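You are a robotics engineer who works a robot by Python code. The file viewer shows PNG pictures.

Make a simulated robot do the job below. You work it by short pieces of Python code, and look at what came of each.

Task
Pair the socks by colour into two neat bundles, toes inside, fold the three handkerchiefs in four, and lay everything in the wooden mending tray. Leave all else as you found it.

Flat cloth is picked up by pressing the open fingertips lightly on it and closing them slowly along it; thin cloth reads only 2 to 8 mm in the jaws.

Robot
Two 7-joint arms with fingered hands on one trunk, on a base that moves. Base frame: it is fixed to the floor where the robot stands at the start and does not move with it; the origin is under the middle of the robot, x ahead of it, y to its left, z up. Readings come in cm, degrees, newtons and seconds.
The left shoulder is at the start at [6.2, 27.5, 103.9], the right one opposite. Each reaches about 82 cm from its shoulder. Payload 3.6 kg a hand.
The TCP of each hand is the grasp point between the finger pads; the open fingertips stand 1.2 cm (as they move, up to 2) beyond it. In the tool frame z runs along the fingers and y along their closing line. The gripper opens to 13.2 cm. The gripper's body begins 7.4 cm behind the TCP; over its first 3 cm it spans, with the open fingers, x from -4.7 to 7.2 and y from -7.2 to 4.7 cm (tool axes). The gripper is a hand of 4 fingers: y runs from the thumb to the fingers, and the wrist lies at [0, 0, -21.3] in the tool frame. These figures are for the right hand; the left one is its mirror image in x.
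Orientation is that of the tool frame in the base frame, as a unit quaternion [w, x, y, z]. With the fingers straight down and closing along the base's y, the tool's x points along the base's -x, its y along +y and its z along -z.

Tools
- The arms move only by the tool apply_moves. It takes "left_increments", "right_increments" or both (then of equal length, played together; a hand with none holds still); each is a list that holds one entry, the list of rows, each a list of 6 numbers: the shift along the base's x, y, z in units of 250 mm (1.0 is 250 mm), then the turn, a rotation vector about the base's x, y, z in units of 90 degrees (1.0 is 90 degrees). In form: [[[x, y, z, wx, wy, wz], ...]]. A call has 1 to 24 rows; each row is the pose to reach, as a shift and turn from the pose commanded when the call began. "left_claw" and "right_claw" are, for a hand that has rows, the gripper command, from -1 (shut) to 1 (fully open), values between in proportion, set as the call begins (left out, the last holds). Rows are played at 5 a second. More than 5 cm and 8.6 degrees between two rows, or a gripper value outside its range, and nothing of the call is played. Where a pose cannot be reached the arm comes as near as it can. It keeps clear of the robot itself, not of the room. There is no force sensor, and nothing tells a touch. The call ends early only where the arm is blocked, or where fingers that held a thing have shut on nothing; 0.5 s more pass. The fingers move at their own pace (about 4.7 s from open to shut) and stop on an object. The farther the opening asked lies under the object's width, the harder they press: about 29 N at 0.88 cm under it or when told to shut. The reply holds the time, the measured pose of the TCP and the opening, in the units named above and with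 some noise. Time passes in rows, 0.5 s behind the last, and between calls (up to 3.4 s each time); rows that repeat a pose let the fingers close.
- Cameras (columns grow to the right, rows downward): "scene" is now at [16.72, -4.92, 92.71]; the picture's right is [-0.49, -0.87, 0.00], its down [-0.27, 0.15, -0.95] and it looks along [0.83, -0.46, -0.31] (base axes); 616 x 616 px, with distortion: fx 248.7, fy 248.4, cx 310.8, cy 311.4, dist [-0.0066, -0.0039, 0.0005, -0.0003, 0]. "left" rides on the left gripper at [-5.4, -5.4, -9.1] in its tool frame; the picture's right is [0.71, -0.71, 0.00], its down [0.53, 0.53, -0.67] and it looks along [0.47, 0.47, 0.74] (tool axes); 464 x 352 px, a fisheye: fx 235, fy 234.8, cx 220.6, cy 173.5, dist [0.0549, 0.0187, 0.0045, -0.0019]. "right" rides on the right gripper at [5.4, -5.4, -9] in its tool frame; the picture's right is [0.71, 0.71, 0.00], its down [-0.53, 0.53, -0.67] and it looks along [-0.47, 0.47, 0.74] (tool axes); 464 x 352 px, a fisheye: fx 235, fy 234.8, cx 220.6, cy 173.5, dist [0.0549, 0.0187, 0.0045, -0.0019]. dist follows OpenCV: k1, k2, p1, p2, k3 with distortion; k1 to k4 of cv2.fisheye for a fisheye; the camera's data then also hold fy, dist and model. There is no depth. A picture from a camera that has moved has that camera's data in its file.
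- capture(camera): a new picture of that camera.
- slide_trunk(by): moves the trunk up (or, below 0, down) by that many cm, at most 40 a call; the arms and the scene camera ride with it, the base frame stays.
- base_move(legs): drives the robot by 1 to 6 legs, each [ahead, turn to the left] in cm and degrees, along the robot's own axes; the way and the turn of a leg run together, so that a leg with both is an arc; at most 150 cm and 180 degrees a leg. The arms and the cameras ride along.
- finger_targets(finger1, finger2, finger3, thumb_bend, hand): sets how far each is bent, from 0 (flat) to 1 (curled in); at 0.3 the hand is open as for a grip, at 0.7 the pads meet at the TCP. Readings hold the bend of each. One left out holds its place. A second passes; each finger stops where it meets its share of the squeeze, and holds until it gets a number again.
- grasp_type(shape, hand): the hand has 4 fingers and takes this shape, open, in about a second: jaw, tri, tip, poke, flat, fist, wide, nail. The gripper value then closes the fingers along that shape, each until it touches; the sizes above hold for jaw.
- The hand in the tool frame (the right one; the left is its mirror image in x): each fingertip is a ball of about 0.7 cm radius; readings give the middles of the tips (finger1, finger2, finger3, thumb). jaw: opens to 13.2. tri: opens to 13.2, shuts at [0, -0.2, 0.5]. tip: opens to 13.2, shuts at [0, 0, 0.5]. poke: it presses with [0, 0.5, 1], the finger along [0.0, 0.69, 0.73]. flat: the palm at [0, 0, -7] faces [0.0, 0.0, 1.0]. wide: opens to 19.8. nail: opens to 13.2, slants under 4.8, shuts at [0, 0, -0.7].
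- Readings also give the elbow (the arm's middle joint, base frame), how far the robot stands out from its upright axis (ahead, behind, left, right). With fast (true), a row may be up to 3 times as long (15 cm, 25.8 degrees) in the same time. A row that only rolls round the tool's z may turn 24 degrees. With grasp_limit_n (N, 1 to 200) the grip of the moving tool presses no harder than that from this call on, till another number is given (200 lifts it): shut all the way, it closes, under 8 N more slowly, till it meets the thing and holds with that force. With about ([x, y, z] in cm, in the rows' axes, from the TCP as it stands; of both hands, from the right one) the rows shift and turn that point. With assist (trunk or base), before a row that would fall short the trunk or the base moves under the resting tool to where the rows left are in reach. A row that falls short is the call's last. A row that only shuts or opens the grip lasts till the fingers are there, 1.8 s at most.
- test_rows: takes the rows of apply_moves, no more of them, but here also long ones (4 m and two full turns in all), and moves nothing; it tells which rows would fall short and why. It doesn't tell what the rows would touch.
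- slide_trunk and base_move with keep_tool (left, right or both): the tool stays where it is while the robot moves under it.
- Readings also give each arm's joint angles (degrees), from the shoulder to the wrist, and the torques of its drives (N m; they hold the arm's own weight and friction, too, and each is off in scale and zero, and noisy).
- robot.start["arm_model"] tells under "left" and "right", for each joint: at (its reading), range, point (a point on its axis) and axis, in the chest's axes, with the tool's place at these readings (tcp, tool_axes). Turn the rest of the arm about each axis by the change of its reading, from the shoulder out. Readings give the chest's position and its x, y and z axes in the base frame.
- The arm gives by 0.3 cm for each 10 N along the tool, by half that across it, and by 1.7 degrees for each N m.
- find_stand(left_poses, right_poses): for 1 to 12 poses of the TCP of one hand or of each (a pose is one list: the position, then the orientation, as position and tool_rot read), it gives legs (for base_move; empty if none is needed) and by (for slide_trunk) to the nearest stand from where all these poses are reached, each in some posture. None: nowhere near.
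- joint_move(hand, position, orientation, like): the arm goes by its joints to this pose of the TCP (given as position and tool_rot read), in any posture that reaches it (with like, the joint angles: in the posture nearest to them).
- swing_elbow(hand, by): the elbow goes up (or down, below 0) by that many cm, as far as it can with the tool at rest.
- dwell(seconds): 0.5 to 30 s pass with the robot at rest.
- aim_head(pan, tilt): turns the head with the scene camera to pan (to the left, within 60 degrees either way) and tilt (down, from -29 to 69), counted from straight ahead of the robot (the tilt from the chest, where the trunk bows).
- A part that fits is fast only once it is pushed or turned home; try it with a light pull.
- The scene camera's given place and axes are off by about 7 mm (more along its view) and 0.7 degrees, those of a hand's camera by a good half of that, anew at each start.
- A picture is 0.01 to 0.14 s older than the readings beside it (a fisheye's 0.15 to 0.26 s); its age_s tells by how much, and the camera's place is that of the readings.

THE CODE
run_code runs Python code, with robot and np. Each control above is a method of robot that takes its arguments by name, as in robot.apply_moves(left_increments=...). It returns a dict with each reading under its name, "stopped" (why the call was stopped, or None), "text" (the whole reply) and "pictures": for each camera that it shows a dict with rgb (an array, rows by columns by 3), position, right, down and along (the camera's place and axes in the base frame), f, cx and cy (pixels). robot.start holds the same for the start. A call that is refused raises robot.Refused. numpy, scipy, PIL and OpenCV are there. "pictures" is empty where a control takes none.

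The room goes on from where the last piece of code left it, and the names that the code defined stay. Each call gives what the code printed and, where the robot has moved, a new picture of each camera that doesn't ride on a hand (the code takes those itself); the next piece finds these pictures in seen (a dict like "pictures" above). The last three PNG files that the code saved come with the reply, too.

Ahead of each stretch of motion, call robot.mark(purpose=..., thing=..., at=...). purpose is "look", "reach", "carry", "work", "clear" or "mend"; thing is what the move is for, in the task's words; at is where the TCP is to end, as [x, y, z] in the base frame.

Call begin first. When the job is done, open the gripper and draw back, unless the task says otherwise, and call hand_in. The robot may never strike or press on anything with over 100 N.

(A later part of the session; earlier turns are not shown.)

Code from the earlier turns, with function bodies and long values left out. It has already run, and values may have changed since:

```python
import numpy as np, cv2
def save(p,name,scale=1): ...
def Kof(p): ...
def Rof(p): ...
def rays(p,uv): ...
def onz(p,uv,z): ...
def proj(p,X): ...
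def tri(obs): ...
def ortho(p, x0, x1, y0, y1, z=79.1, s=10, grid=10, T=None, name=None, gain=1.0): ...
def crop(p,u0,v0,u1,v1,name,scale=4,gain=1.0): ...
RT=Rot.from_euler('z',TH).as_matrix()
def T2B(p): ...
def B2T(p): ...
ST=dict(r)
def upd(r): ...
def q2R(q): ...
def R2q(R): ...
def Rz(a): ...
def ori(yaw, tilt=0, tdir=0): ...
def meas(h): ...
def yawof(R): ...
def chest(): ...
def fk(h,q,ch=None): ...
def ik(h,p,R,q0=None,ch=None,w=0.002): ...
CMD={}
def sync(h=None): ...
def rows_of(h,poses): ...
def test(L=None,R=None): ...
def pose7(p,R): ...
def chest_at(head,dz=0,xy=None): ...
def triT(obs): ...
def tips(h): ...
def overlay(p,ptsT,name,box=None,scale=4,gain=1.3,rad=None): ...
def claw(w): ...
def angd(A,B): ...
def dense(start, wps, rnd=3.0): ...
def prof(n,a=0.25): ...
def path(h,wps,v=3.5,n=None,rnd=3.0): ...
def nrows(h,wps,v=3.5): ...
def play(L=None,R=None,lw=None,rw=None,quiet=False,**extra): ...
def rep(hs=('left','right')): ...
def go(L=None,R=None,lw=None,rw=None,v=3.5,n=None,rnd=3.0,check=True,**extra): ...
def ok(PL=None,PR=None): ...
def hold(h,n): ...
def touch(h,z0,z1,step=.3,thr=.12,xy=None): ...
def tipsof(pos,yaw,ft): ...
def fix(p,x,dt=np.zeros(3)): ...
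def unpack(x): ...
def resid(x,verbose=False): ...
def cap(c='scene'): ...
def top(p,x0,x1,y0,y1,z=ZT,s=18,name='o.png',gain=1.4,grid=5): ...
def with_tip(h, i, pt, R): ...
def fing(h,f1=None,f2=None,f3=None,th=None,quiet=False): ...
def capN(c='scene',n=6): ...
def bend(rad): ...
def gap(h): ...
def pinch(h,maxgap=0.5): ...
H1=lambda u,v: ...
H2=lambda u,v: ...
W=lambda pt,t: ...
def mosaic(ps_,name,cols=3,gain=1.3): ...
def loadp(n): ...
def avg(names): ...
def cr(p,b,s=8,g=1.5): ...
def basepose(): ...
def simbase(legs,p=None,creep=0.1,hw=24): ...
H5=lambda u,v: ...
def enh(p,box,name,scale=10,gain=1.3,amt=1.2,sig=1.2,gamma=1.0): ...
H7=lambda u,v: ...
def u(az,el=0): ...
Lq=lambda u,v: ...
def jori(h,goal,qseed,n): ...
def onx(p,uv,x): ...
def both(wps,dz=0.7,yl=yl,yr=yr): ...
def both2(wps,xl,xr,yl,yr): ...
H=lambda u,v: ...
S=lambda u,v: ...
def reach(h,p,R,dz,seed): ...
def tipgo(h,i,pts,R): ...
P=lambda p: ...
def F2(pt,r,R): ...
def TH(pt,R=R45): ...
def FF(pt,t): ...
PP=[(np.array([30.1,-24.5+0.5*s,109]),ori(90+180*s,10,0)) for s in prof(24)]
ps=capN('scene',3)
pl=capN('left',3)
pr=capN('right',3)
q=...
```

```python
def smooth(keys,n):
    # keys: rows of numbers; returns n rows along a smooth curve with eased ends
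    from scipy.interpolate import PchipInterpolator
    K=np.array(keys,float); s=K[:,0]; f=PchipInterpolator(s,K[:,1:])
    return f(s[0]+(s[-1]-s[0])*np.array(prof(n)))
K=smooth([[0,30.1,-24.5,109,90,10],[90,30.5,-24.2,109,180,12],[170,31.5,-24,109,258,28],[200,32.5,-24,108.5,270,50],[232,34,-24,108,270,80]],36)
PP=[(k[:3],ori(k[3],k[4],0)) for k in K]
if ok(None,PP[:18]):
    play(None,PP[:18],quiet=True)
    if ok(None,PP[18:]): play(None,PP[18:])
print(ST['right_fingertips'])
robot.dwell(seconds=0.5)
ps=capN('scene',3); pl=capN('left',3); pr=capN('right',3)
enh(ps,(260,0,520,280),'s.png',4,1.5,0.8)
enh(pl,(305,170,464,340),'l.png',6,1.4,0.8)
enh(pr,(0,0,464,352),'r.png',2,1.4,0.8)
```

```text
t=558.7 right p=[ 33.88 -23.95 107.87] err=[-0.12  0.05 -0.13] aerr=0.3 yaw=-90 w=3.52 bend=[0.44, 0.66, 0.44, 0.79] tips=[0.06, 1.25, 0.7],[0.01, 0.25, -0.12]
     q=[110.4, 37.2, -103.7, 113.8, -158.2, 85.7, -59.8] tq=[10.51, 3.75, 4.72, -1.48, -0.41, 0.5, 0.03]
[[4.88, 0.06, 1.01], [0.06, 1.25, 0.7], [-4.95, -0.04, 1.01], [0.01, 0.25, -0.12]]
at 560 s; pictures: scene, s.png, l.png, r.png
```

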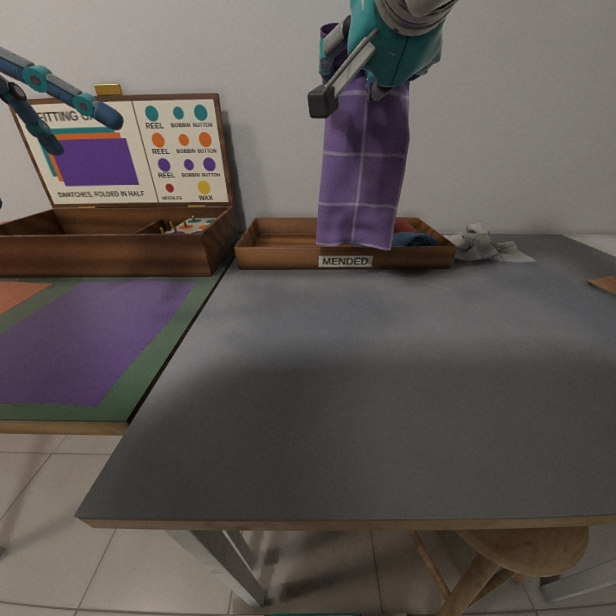

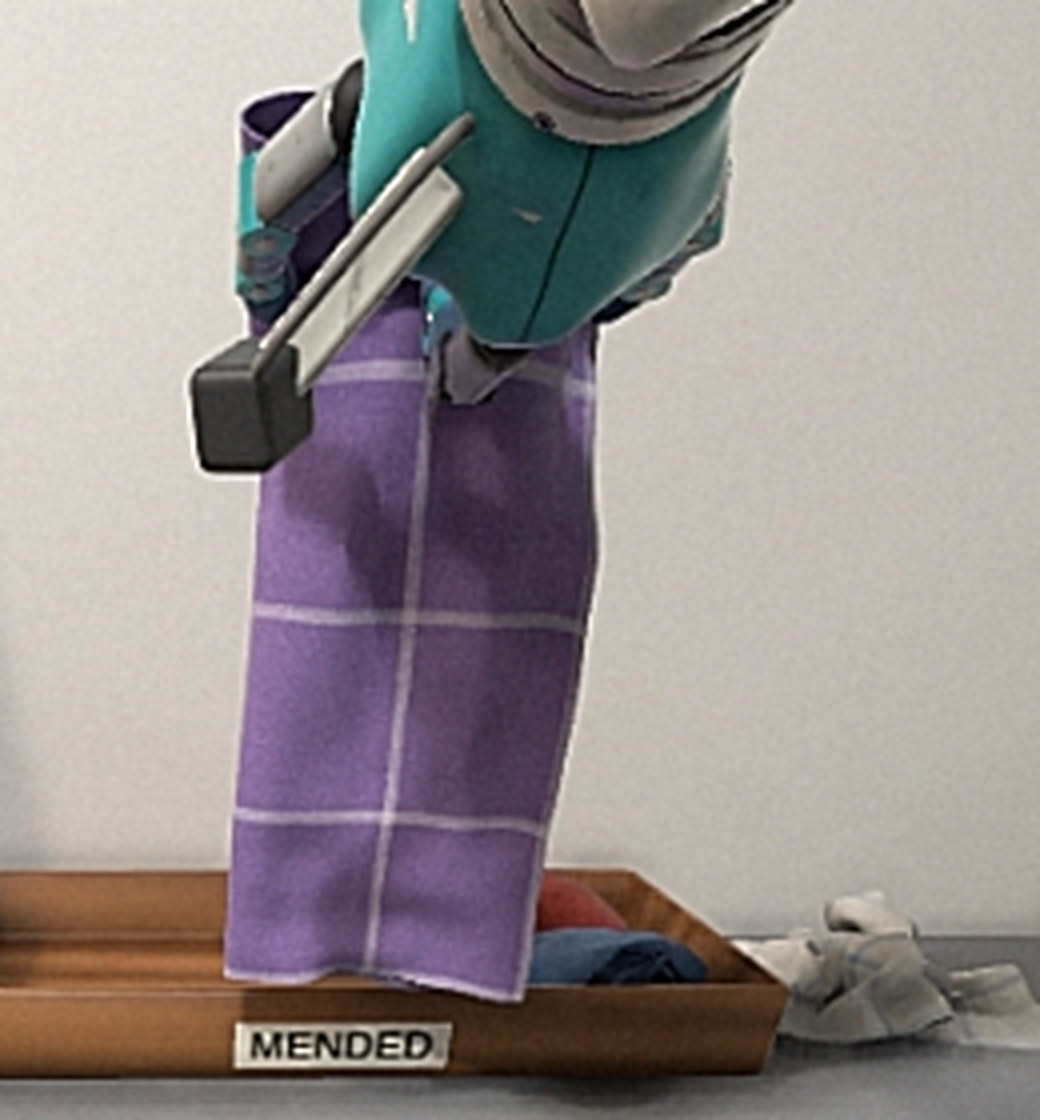

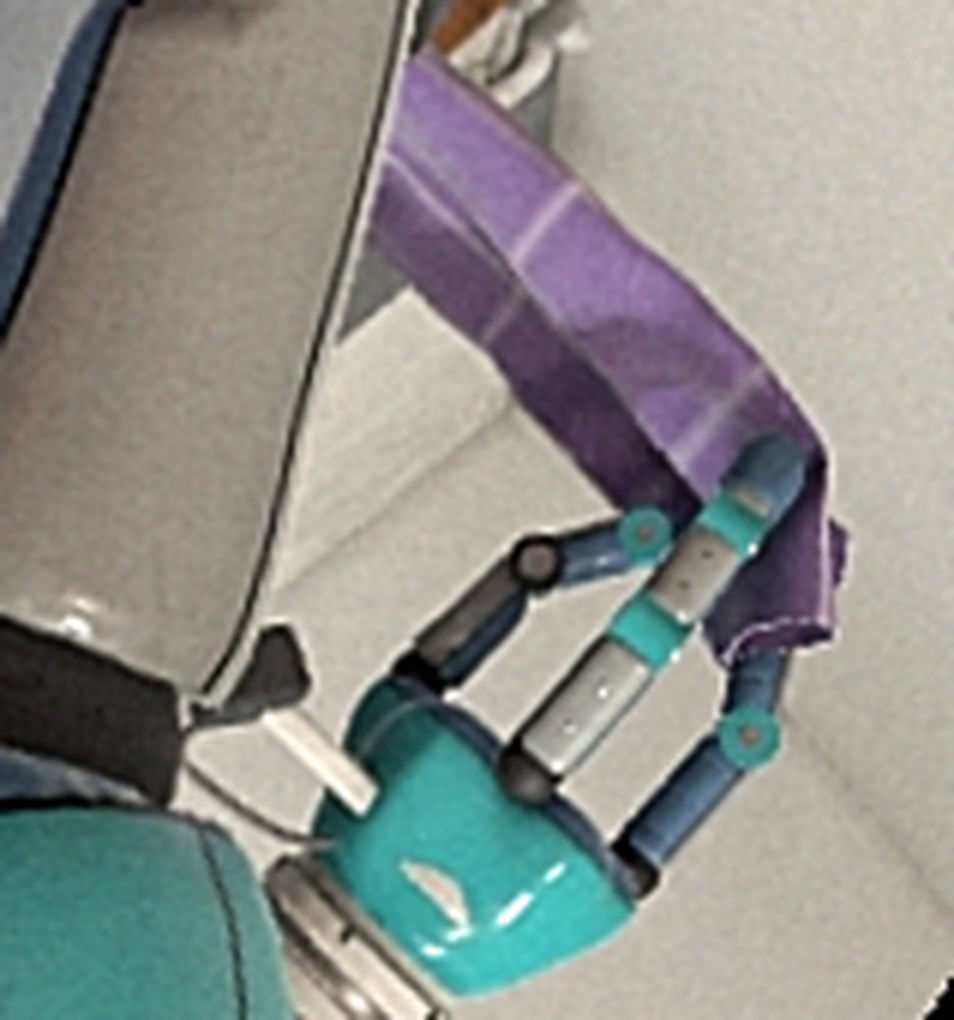

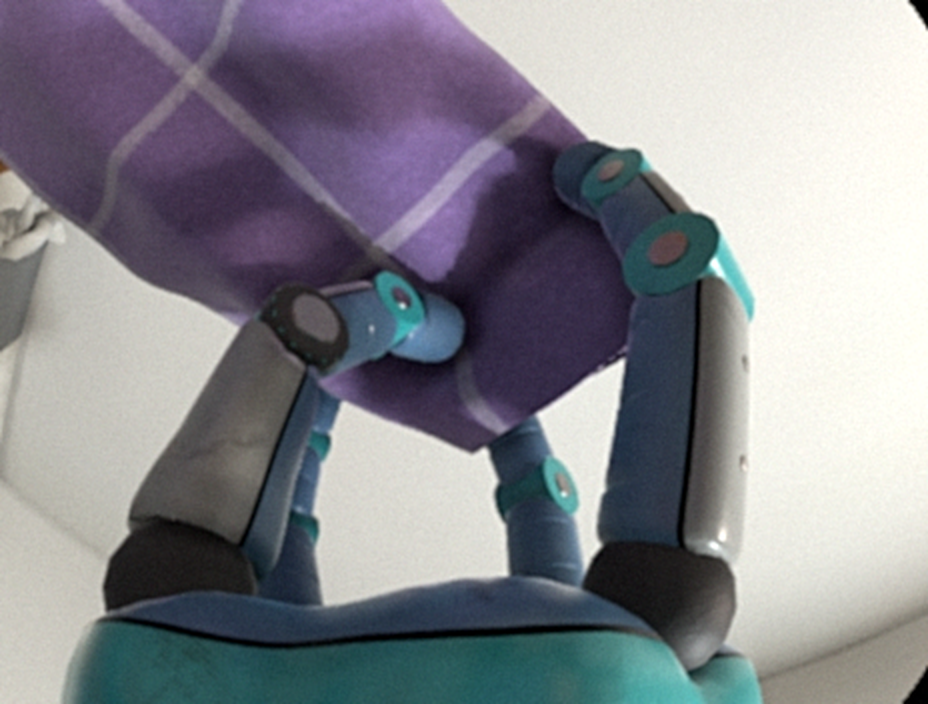

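```python
ps=capN('scene',4); pl=capN('left',4); pr=capN('right',4)
print('cross2',triT([(ps,(260+408/4,620/4)),(pr,(97,37))]))
print('hem fold corner',triT([(ps,(260+226/4,975/4)),(pl,(305+430/6,170+52/6))]))
for x in (34.5,35.5,36.5): print(x,np.round(onx(ps,[(260+226/4,975/4),(260+370/4,968/4),(260+522/4,1000/4),(260+408/4,620/4)],x),1).tolist())
top(ps,36,62,-46,0,z=84.6,s=20,name='o.png',gain=1.5,grid=2)
for uv in [(235,247),(455,247),(249,218),(419,218)]: print(np.round(B2T(onz(ps,uv,84.6)),1))
```

```text
cross2 (array([ 35.49, -24.16,  99.05]), array([0.09, 0.09]))
hem fold corner (array([ 35.13, -18.7 ,  89.98]), array([3.39, 3.39]))
34.5 [[34.5, -17.9, 86.7], [34.5, -23.7, 87.0], [34.5, -30.1, 85.6], [34.5, -23.9, 99.0]]
35.5 [[35.5, -17.9, 86.4], [35.5, -23.9, 86.6], [35.5, -30.5, 85.2], [35.5, -24.1, 99.0]]
36.5 [[36.5, -17.9, 86.0], [36.5, -24.1, 86.3], [36.5, -30.8, 84.8], [36.5, -24.3, 99.0]]
[[39.  -3.1 84.6]]
[[ 38.4 -43.1  84.6]]
[[59.1 -1.6 84.6]]
[[ 58.3 -43.8  84.6]]
at 560 s; pictures: o.png
```

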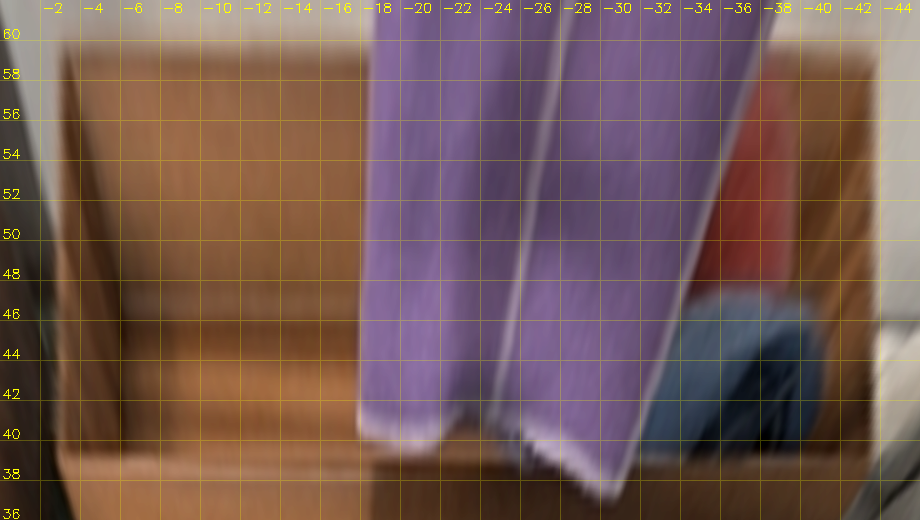

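```python
YT=-23.6
robot.mark(purpose='carry',thing='lilac handkerchief',at=list(T2B([42.5,YT,103])))
O=lambda t: ori(270,t,0)
go(R=[([38,YT,109.3],O(72)),([42.3,YT,108.3],O(63)),([42.5,YT,103.3],O(58))],v=1.8,rnd=2)
ps=capN('scene',3); pl=capN('left',3); pr=capN('right',3)
enh(ps,(220,60,480,290),'s.png',4,1.5,0.8)
enh(pl,(305,100,464,300),'l.png',5,1.4,0.8)
enh(pr,(0,0,464,352),'r.png',2,1.4,0.8)
```

```text
Traceback (most recent call last):
  File "code16", line 50, in play
    if not quiet: rep([h for h,Ps in(('left',L),('right',R)) if Ps])
                  ~~~^^^^^^^^^^^^^^^^^^^^^^^^^^^^^^^^^^^^^^^^^^^^^^^
  File "code16", line 54, in rep
    p,R=meas(h); print(f"t={ST['t']} {h} p={p} err={p-CMD[h][0]} aerr={angd(R,CMD[h][1]):.1f} yaw={yawof(R):.0f} w={ST[h+'_width']} bend={ST[h+'_bend']} tips={ST[h+'_fingertips'][1]},{ST[h+'_fingertips'][3]}\n     q={ST[h+'_joint angles']} tq={ST[h+'_joint torques']}")
        ~~~~^^^
  File "code11", line 19, in meas
    def meas(h): return B2T(ST[h+'_position']), RT.T@q2R(ST[h+'_tool_rot'])
                        ~~~^^^^^^^^^^^^^^^^^^^
  File "code5", line 6, in B2T
    def B2T(p): return (np.array(p,float)-O)@RT
                        ~~~~~~~~~~~~~~~~~^~
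TypeError: unsupported operand type(s) for -: 'float' and 'function'
at 562 s; pictures: scene
```

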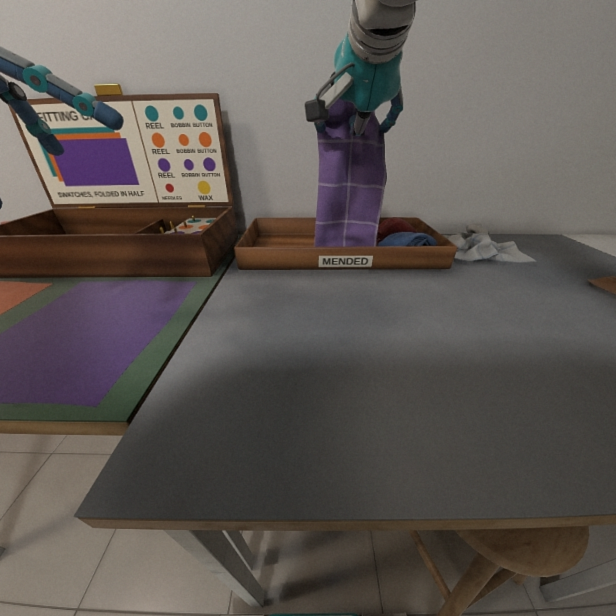

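```python
O=np.array([67.04,11.09,99.03])-RT@CMD['left'][0]; print(O, CMD['left'][0])
O[2]=0
print(B2T([37.77,-20.87,77.68]),'expected about -0.08 -29.24'); print(meas('right')[0],CMD['right'][0])
o270=lambda t: ori(270,t,0)
ps=capN('scene',3); pl=capN('left',3); pr=capN('right',3)
enh(ps,(220,60,480,290),'s.png',4,1.5,0.8)
enh(pl,(305,100,464,300),'l.png',5,1.4,0.8)
enh(pr,(0,0,464,352),'r.png',2,1.4,0.8)
```

```text
[45.2  7.4  0. ] [20.2   9.08 99.03]
[ -0.06 -29.23  77.68] expected about -0.08 -29.24
[ 42.49 -23.63 103.17] [ 42.5 -23.6 103.3]
at 563 s; pictures: s.png, l.png, r.png
```

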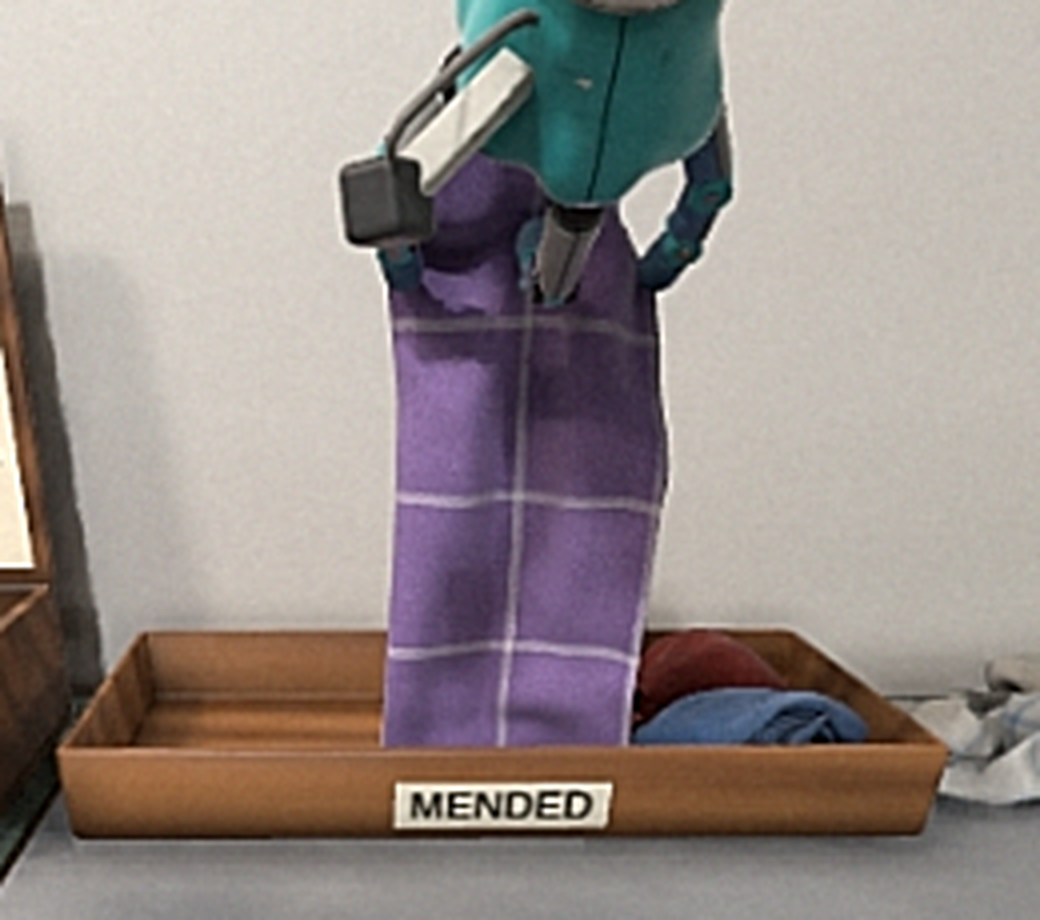

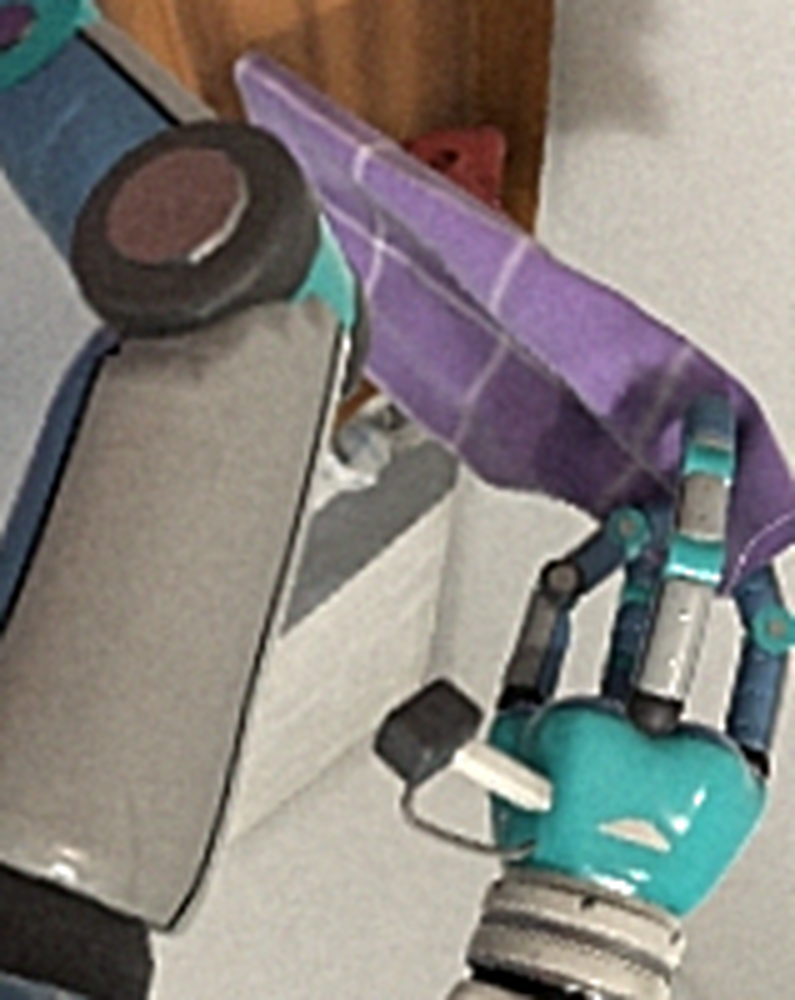

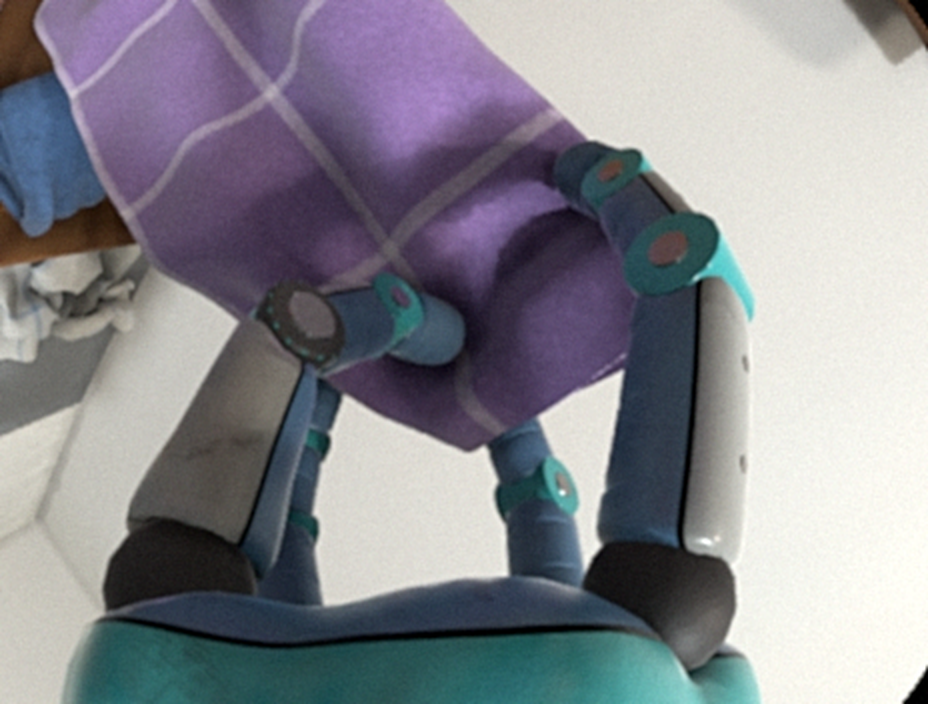

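```python
S=lambda u,v:(220+u/4,60+v/4); Lc=lambda u,v:(305+u/5,100+v/5)
print('low grid left',triT([(ps,S(390,655)),(pl,Lc(362,152))]))
print('low grid mid',triT([(ps,S(508,648)),(pl,Lc(378,245))]))
print('low grid right',triT([(ps,S(635,660)),(pr,(36.5,47.5))]))
print('mid grid left',triT([(ps,S(397,497)),(pl,Lc(520,240))]))
print('mid grid mid',triT([(ps,S(517,495)),(pr,(136.5,46.5))]))
print('mid grid right',triT([(ps,S(660,508)),(pr,(63,107))]))
print('hem left at z81.3',np.round(B2T(onz(pl,Lc(243,65),81.0)),1),'hem right',np.round(B2T(onz(pr,(19,12),81.3)),1))
```

```text
low grid left (array([ 42.77, -18.12,  87.34]), array([0.31, 0.31]))
low grid mid (array([ 42.97, -23.71,  87.61]), array([0.27, 0.27]))
low grid right (array([ 41.78, -29.64,  87.67]), array([0.09, 0.09]))
mid grid left (array([ 43.65, -18.37,  93.84]), array([0.41, 0.41]))
mid grid mid (array([ 44.08, -23.95,  94.28]), array([0.12, 0.12]))
mid grid right (array([ 41.27, -29.59,  94.15]), array([0.08, 0.08]))
hem left at z81.3 [[ 42.7 -17.5  81. ]] hem right [[ 42.3 -30.4  81.3]]
at 563 s; pictures: none, as the robot has not moved
```

```python
robot.mark(purpose='work',thing='lilac handkerchief',at=list(T2B([53.6,YT,91.8])))
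go(R=[([44.0,YT,102.5],o270(58)),([45.6,YT,100.8],o270(58)),([49.7,YT,96.4],o270(58)),([53.6,YT,91.8],o270(58))],v=1.4,rnd=1)
ps=capN('scene',3); pl=capN('left',3); pr=capN('right',3)
enh(ps,(220,100,480,290),'s.png',4,1.5,0.8)
enh(pl,(305,60,464,260),'l.png',5,1.4,0.8)
enh(pr,(0,0,464,352),'r.png',2,1.4,0.8)
```

```text
t=566.6 right p=[ 53.51 -23.62  91.62] err=[-0.09 -0.02 -0.18] aerr=0.2 yaw=-90 w=3.56 bend=[0.44, 0.65, 0.44, 0.77] tips=[0.03, 1.17, 0.79],[-0.03, 0.25, -0.39]
     q=[91.0, 11.1, -102.0, 35.4, -129.1, 36.8, -101.2] tq=[14.3, 5.0, 3.06, -1.51, -0.27, -0.11, 0.08]
at 567 s; pictures: scene, s.png, l.png, r.png
```

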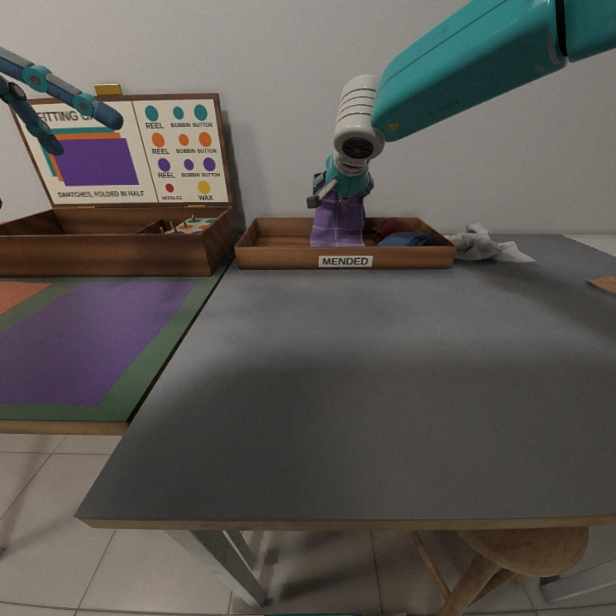

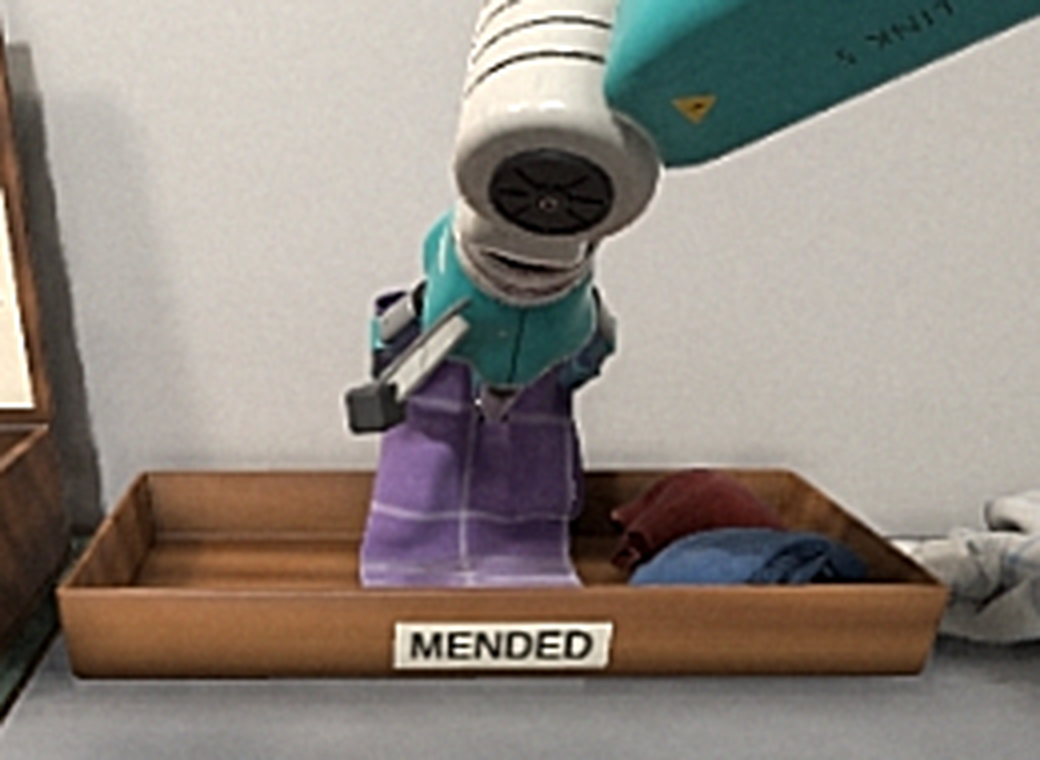

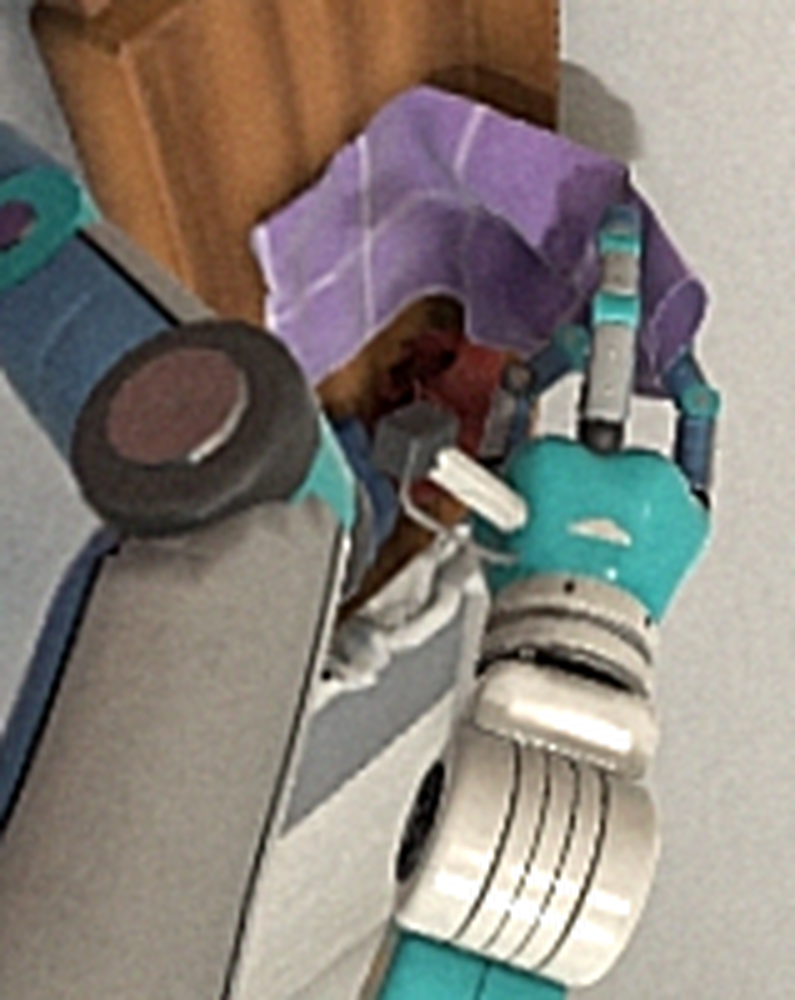

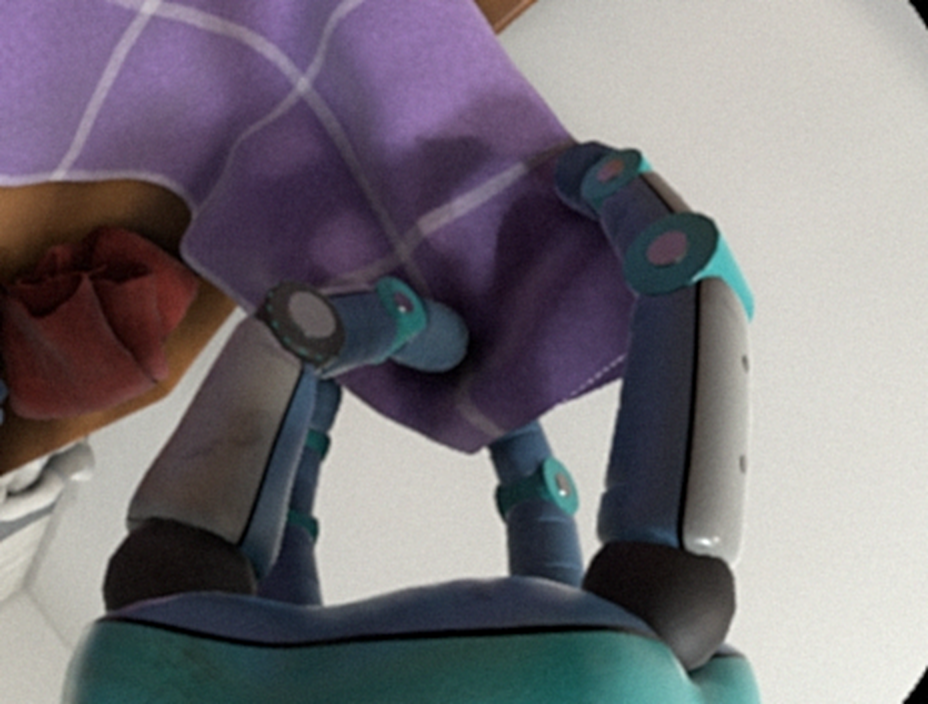

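```python
Lc=lambda u,v:(305+u/5,60+v/5)
print('R cam low grid',np.round(B2T(onz(pr,[(30,88),(75,4)],81.1)),1).tolist())
print('L cam low grid',np.round(B2T(onz(pl,[Lc(363,137),Lc(368,235),Lc(368,335)],80.8)),1).tolist())
print('L cam hem',np.round(B2T(onz(pl,[Lc(255,232),Lc(272,310)],80.8)),1).tolist())
print('tri low grid mid',triT([(pr,(75,4)),(pl,Lc(368,235))]),'right',triT([(pr,(30,88)),(pl,Lc(368,335))]))
print('tray front-left rim corner by L cam',np.round(B2T(onz(pl,[Lc(35,12)],84.3)),1))
```

```text
R cam low grid [[50.4, -29.3, 81.1], [50.8, -23.3, 81.1]]
L cam low grid [[50.1, -16.6, 80.8], [49.7, -21.7, 80.8], [49.2, -27.7, 80.8]]
L cam hem [[43.8, -16.7, 80.8], [43.9, -21.3, 80.8]]
tri low grid mid (array([ 51.74, -24.11,  79.23]), array([0.33, 0.33])) right (array([ 52.27, -32.46,  77.9 ]), array([0.25, 0.25]))
tray front-left rim corner by L cam [[35.9  0.1 84.3]]
at 567 s; pictures: none, as the robot has not moved
```

```python
robot.mark(purpose='work',thing='lilac handkerchief',at=list(T2B([48.3,YT,83.8])))
go(R=[([53.3,YT,89.6],o270(55)),([51.2,YT,87.2],o270(48)),([49.3,YT,85.2],o270(41)),([48.3,YT+0.2,83.9],o270(36))],v=1.3,rnd=1)
ps=capN('scene',3); pl=capN('left',3); pr=capN('right',3)
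enh(ps,(220,100,480,290),'s.png',4,1.5,0.8)
enh(pl,(305,60,464,260),'l.png',5,1.4,0.8)
enh(pr,(0,0,464,352),'r.png',2,1.4,0.8)
print(np.round(tips('right'),1))
```

```text
t=569.8 right p=[ 48.24 -23.47  83.77] err=[-0.06 -0.07 -0.13] aerr=0.5 yaw=-90 w=3.6 bend=[0.44, 0.65, 0.44, 0.77] tips=[-0.02, 1.35, 0.77],[0.0, 0.42, -0.45]
     q=[86.4, 7.9, -93.1, 28.9, -105.4, 46.4, -128.9] tq=[13.19, 3.83, 2.87, -1.14, -0.12, -0.39, 0.0]
[[ 48.9 -18.6  83. ]
 [ 49.8 -23.5  83.9]
 [ 48.8 -28.4  82.9]
 [ 48.3 -23.5  84.4]]
at 570 s; pictures: scene, s.png, l.png, r.png
```

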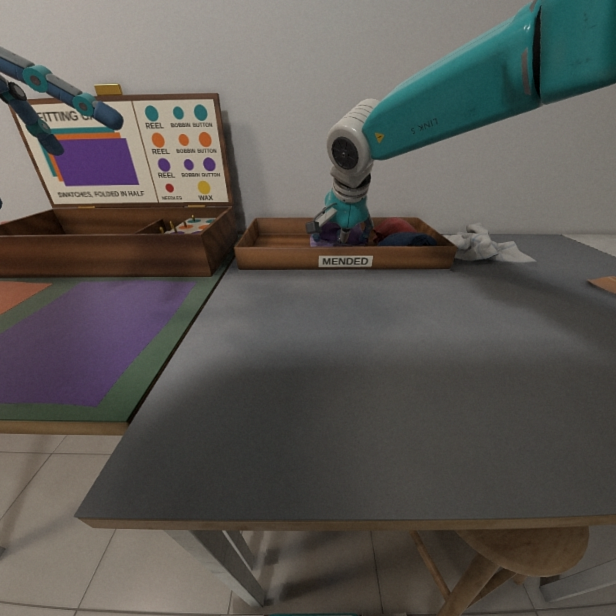

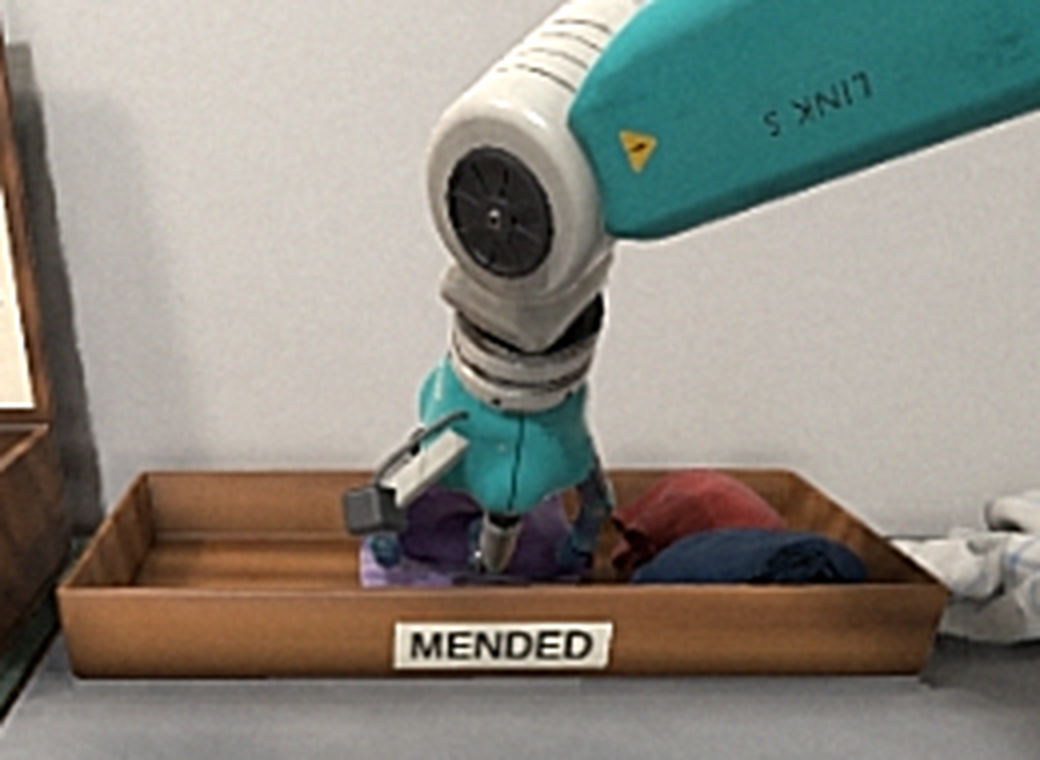

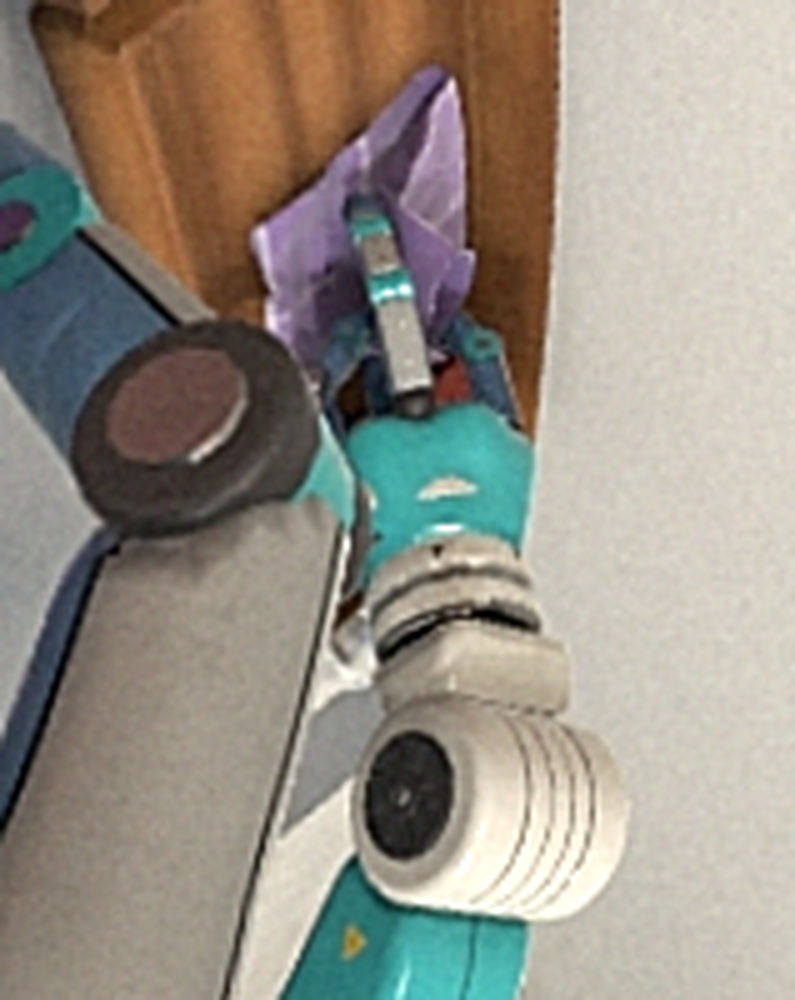

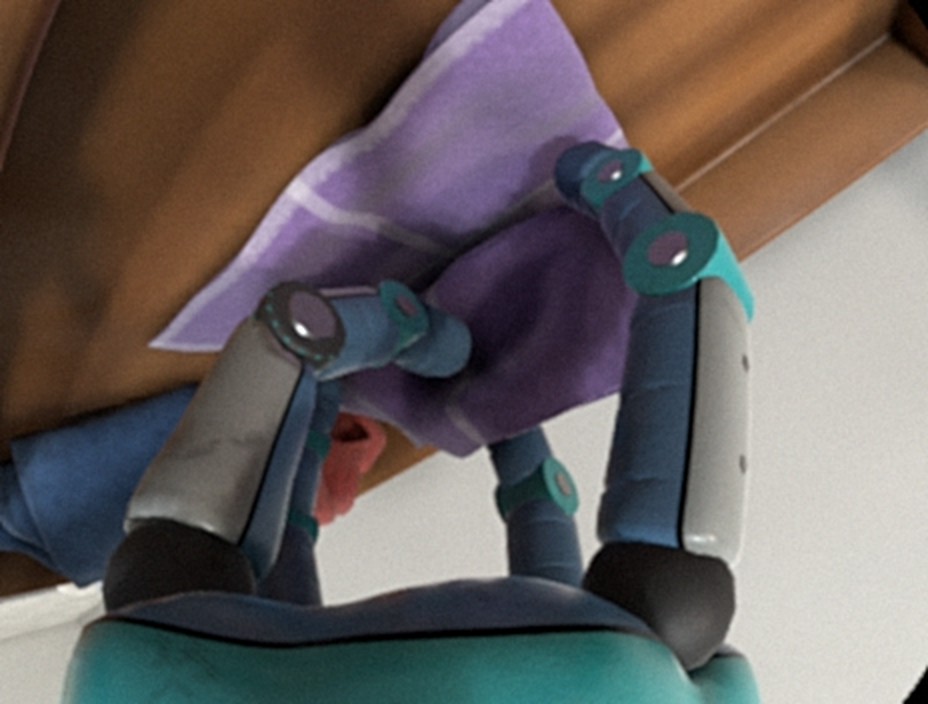

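```python
robot.mark(purpose='clear',thing='lilac handkerchief',at=list(T2B([40,YT,94])))
fing('right',f1=0.31,f2=0.63,f3=0.31,th=0.68)
play(None,[([48.1,YT+0.2,84.1],o270(36)),([47.7,YT+0.2,84.4],o270(35))])
print(np.round(tips('right'),1))
pl=capN('left',3); pr=capN('right',3)
enh(pl,(305,60,464,260),'l.png',5,1.4,0.8)
enh(pr,(0,0,464,352),'r.png',2,1.4,0.8)
```

```text
right [0.34, 0.61, 0.33, 0.67] [[6.58, -0.01, 0.62], [0.07, 2.03, 0.72], [-6.67, 0.12, 0.61], [0.03, -0.49, 0.13]]
t=572.5 right p=[ 47.66 -23.48  84.23] err=[-0.04 -0.08 -0.17] aerr=0.4 yaw=-90 w=5.52 bend=[0.32, 0.63, 0.31, 0.67] tips=[-0.05, 1.93, 0.6],[-0.04, -1.01, 0.46]
     q=[87.2, 10.1, -93.4, 33.3, -105.5, 48.0, -126.8] tq=[13.87, 4.46, 3.04, -0.82, -0.13, -0.21, 0.07]
[[ 48.  -16.5  83.8]
 [ 49.6 -23.5  84.9]
 [ 48.1 -30.7  83.7]
 [ 47.1 -23.5  83.3]]
at 573 s; pictures: scene, l.png, r.png
```

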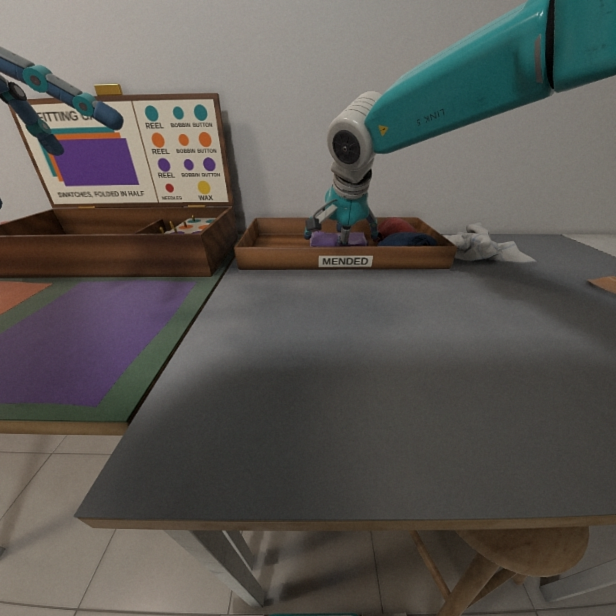

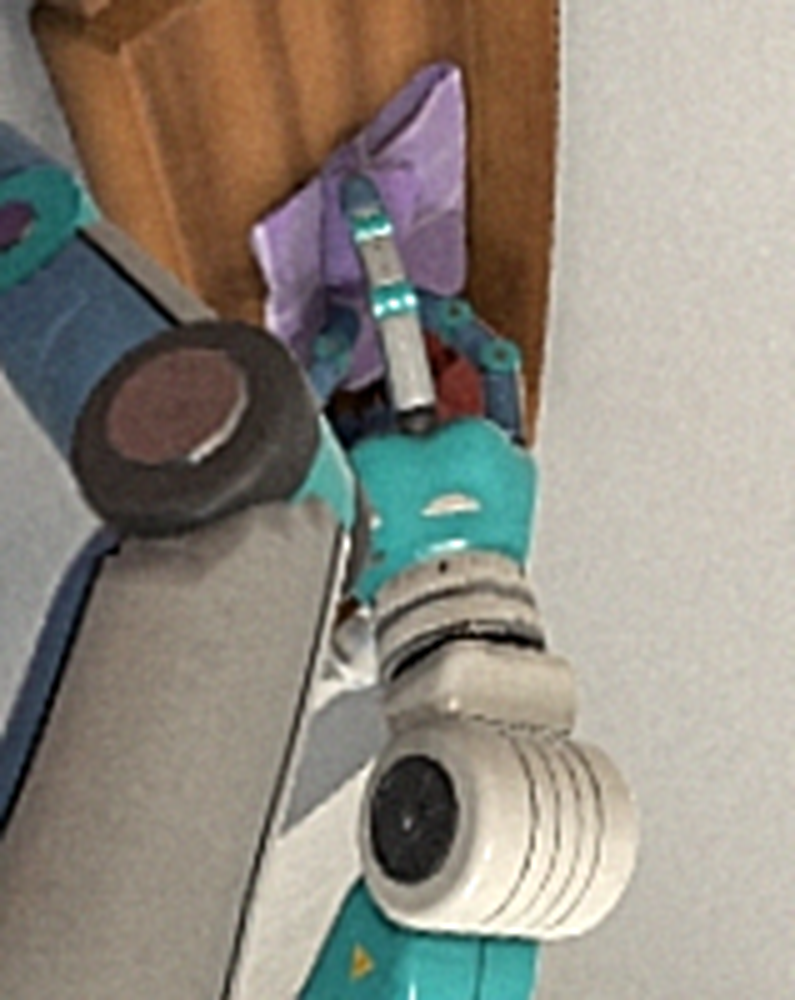

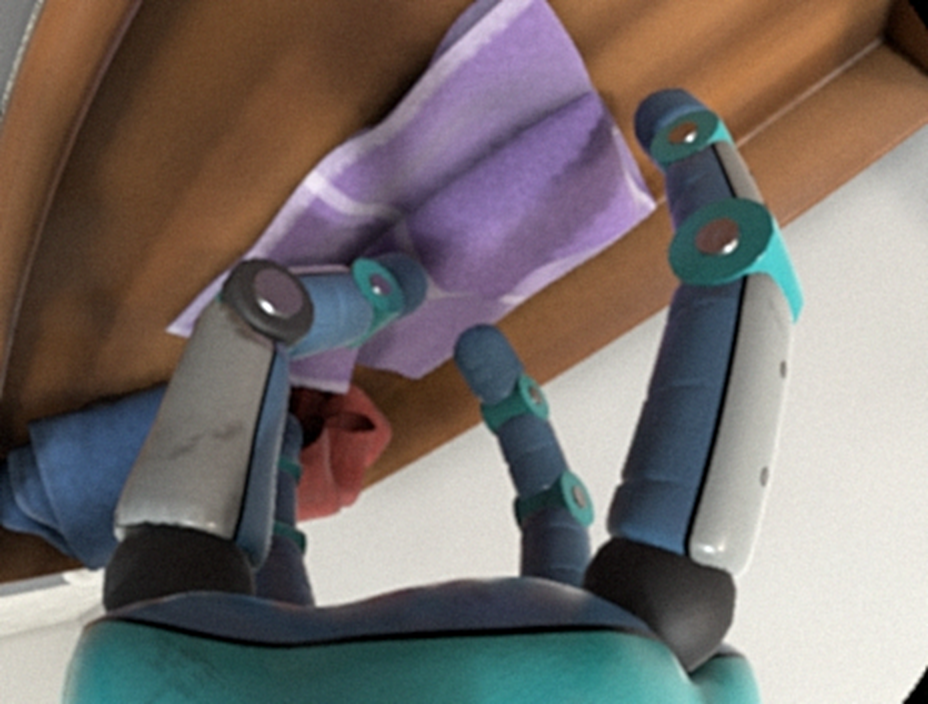

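```python
go(R=[([47.0,YT,86.5],o270(33)),([46.5,YT,90],o270(28))],v=2,rnd=1)
ps=capN('scene',3); pl=capN('left',4); pr=capN('right',4)
enh(pl,(335,60,425,160),'l.png',10,1.4,0.8)
enh(pr,(60,20,380,260),'r.png',3,1.4,0.8)
top(pr,38,62,-36,-12,z=81.5,s=36,name='o.png',gain=1.3,grid=2)
```

```text
t=574.0 right p=[ 46.43 -23.62  89.88] err=[-0.07 -0.02 -0.12] aerr=0.5 yaw=-90 w=5.68 bend=[0.31, 0.63, 0.31, 0.67] tips=[-0.05, 1.93, 0.6],[-0.04, -1.01, 0.46]
     q=[92.6, 13.1, -88.4, 34.6, -97.0, 59.1, -134.8] tq=[14.03, 5.21, 3.01, -0.85, -0.13, -0.24, 0.05]
at 574 s; pictures: scene, l.png, r.png, o.png
```

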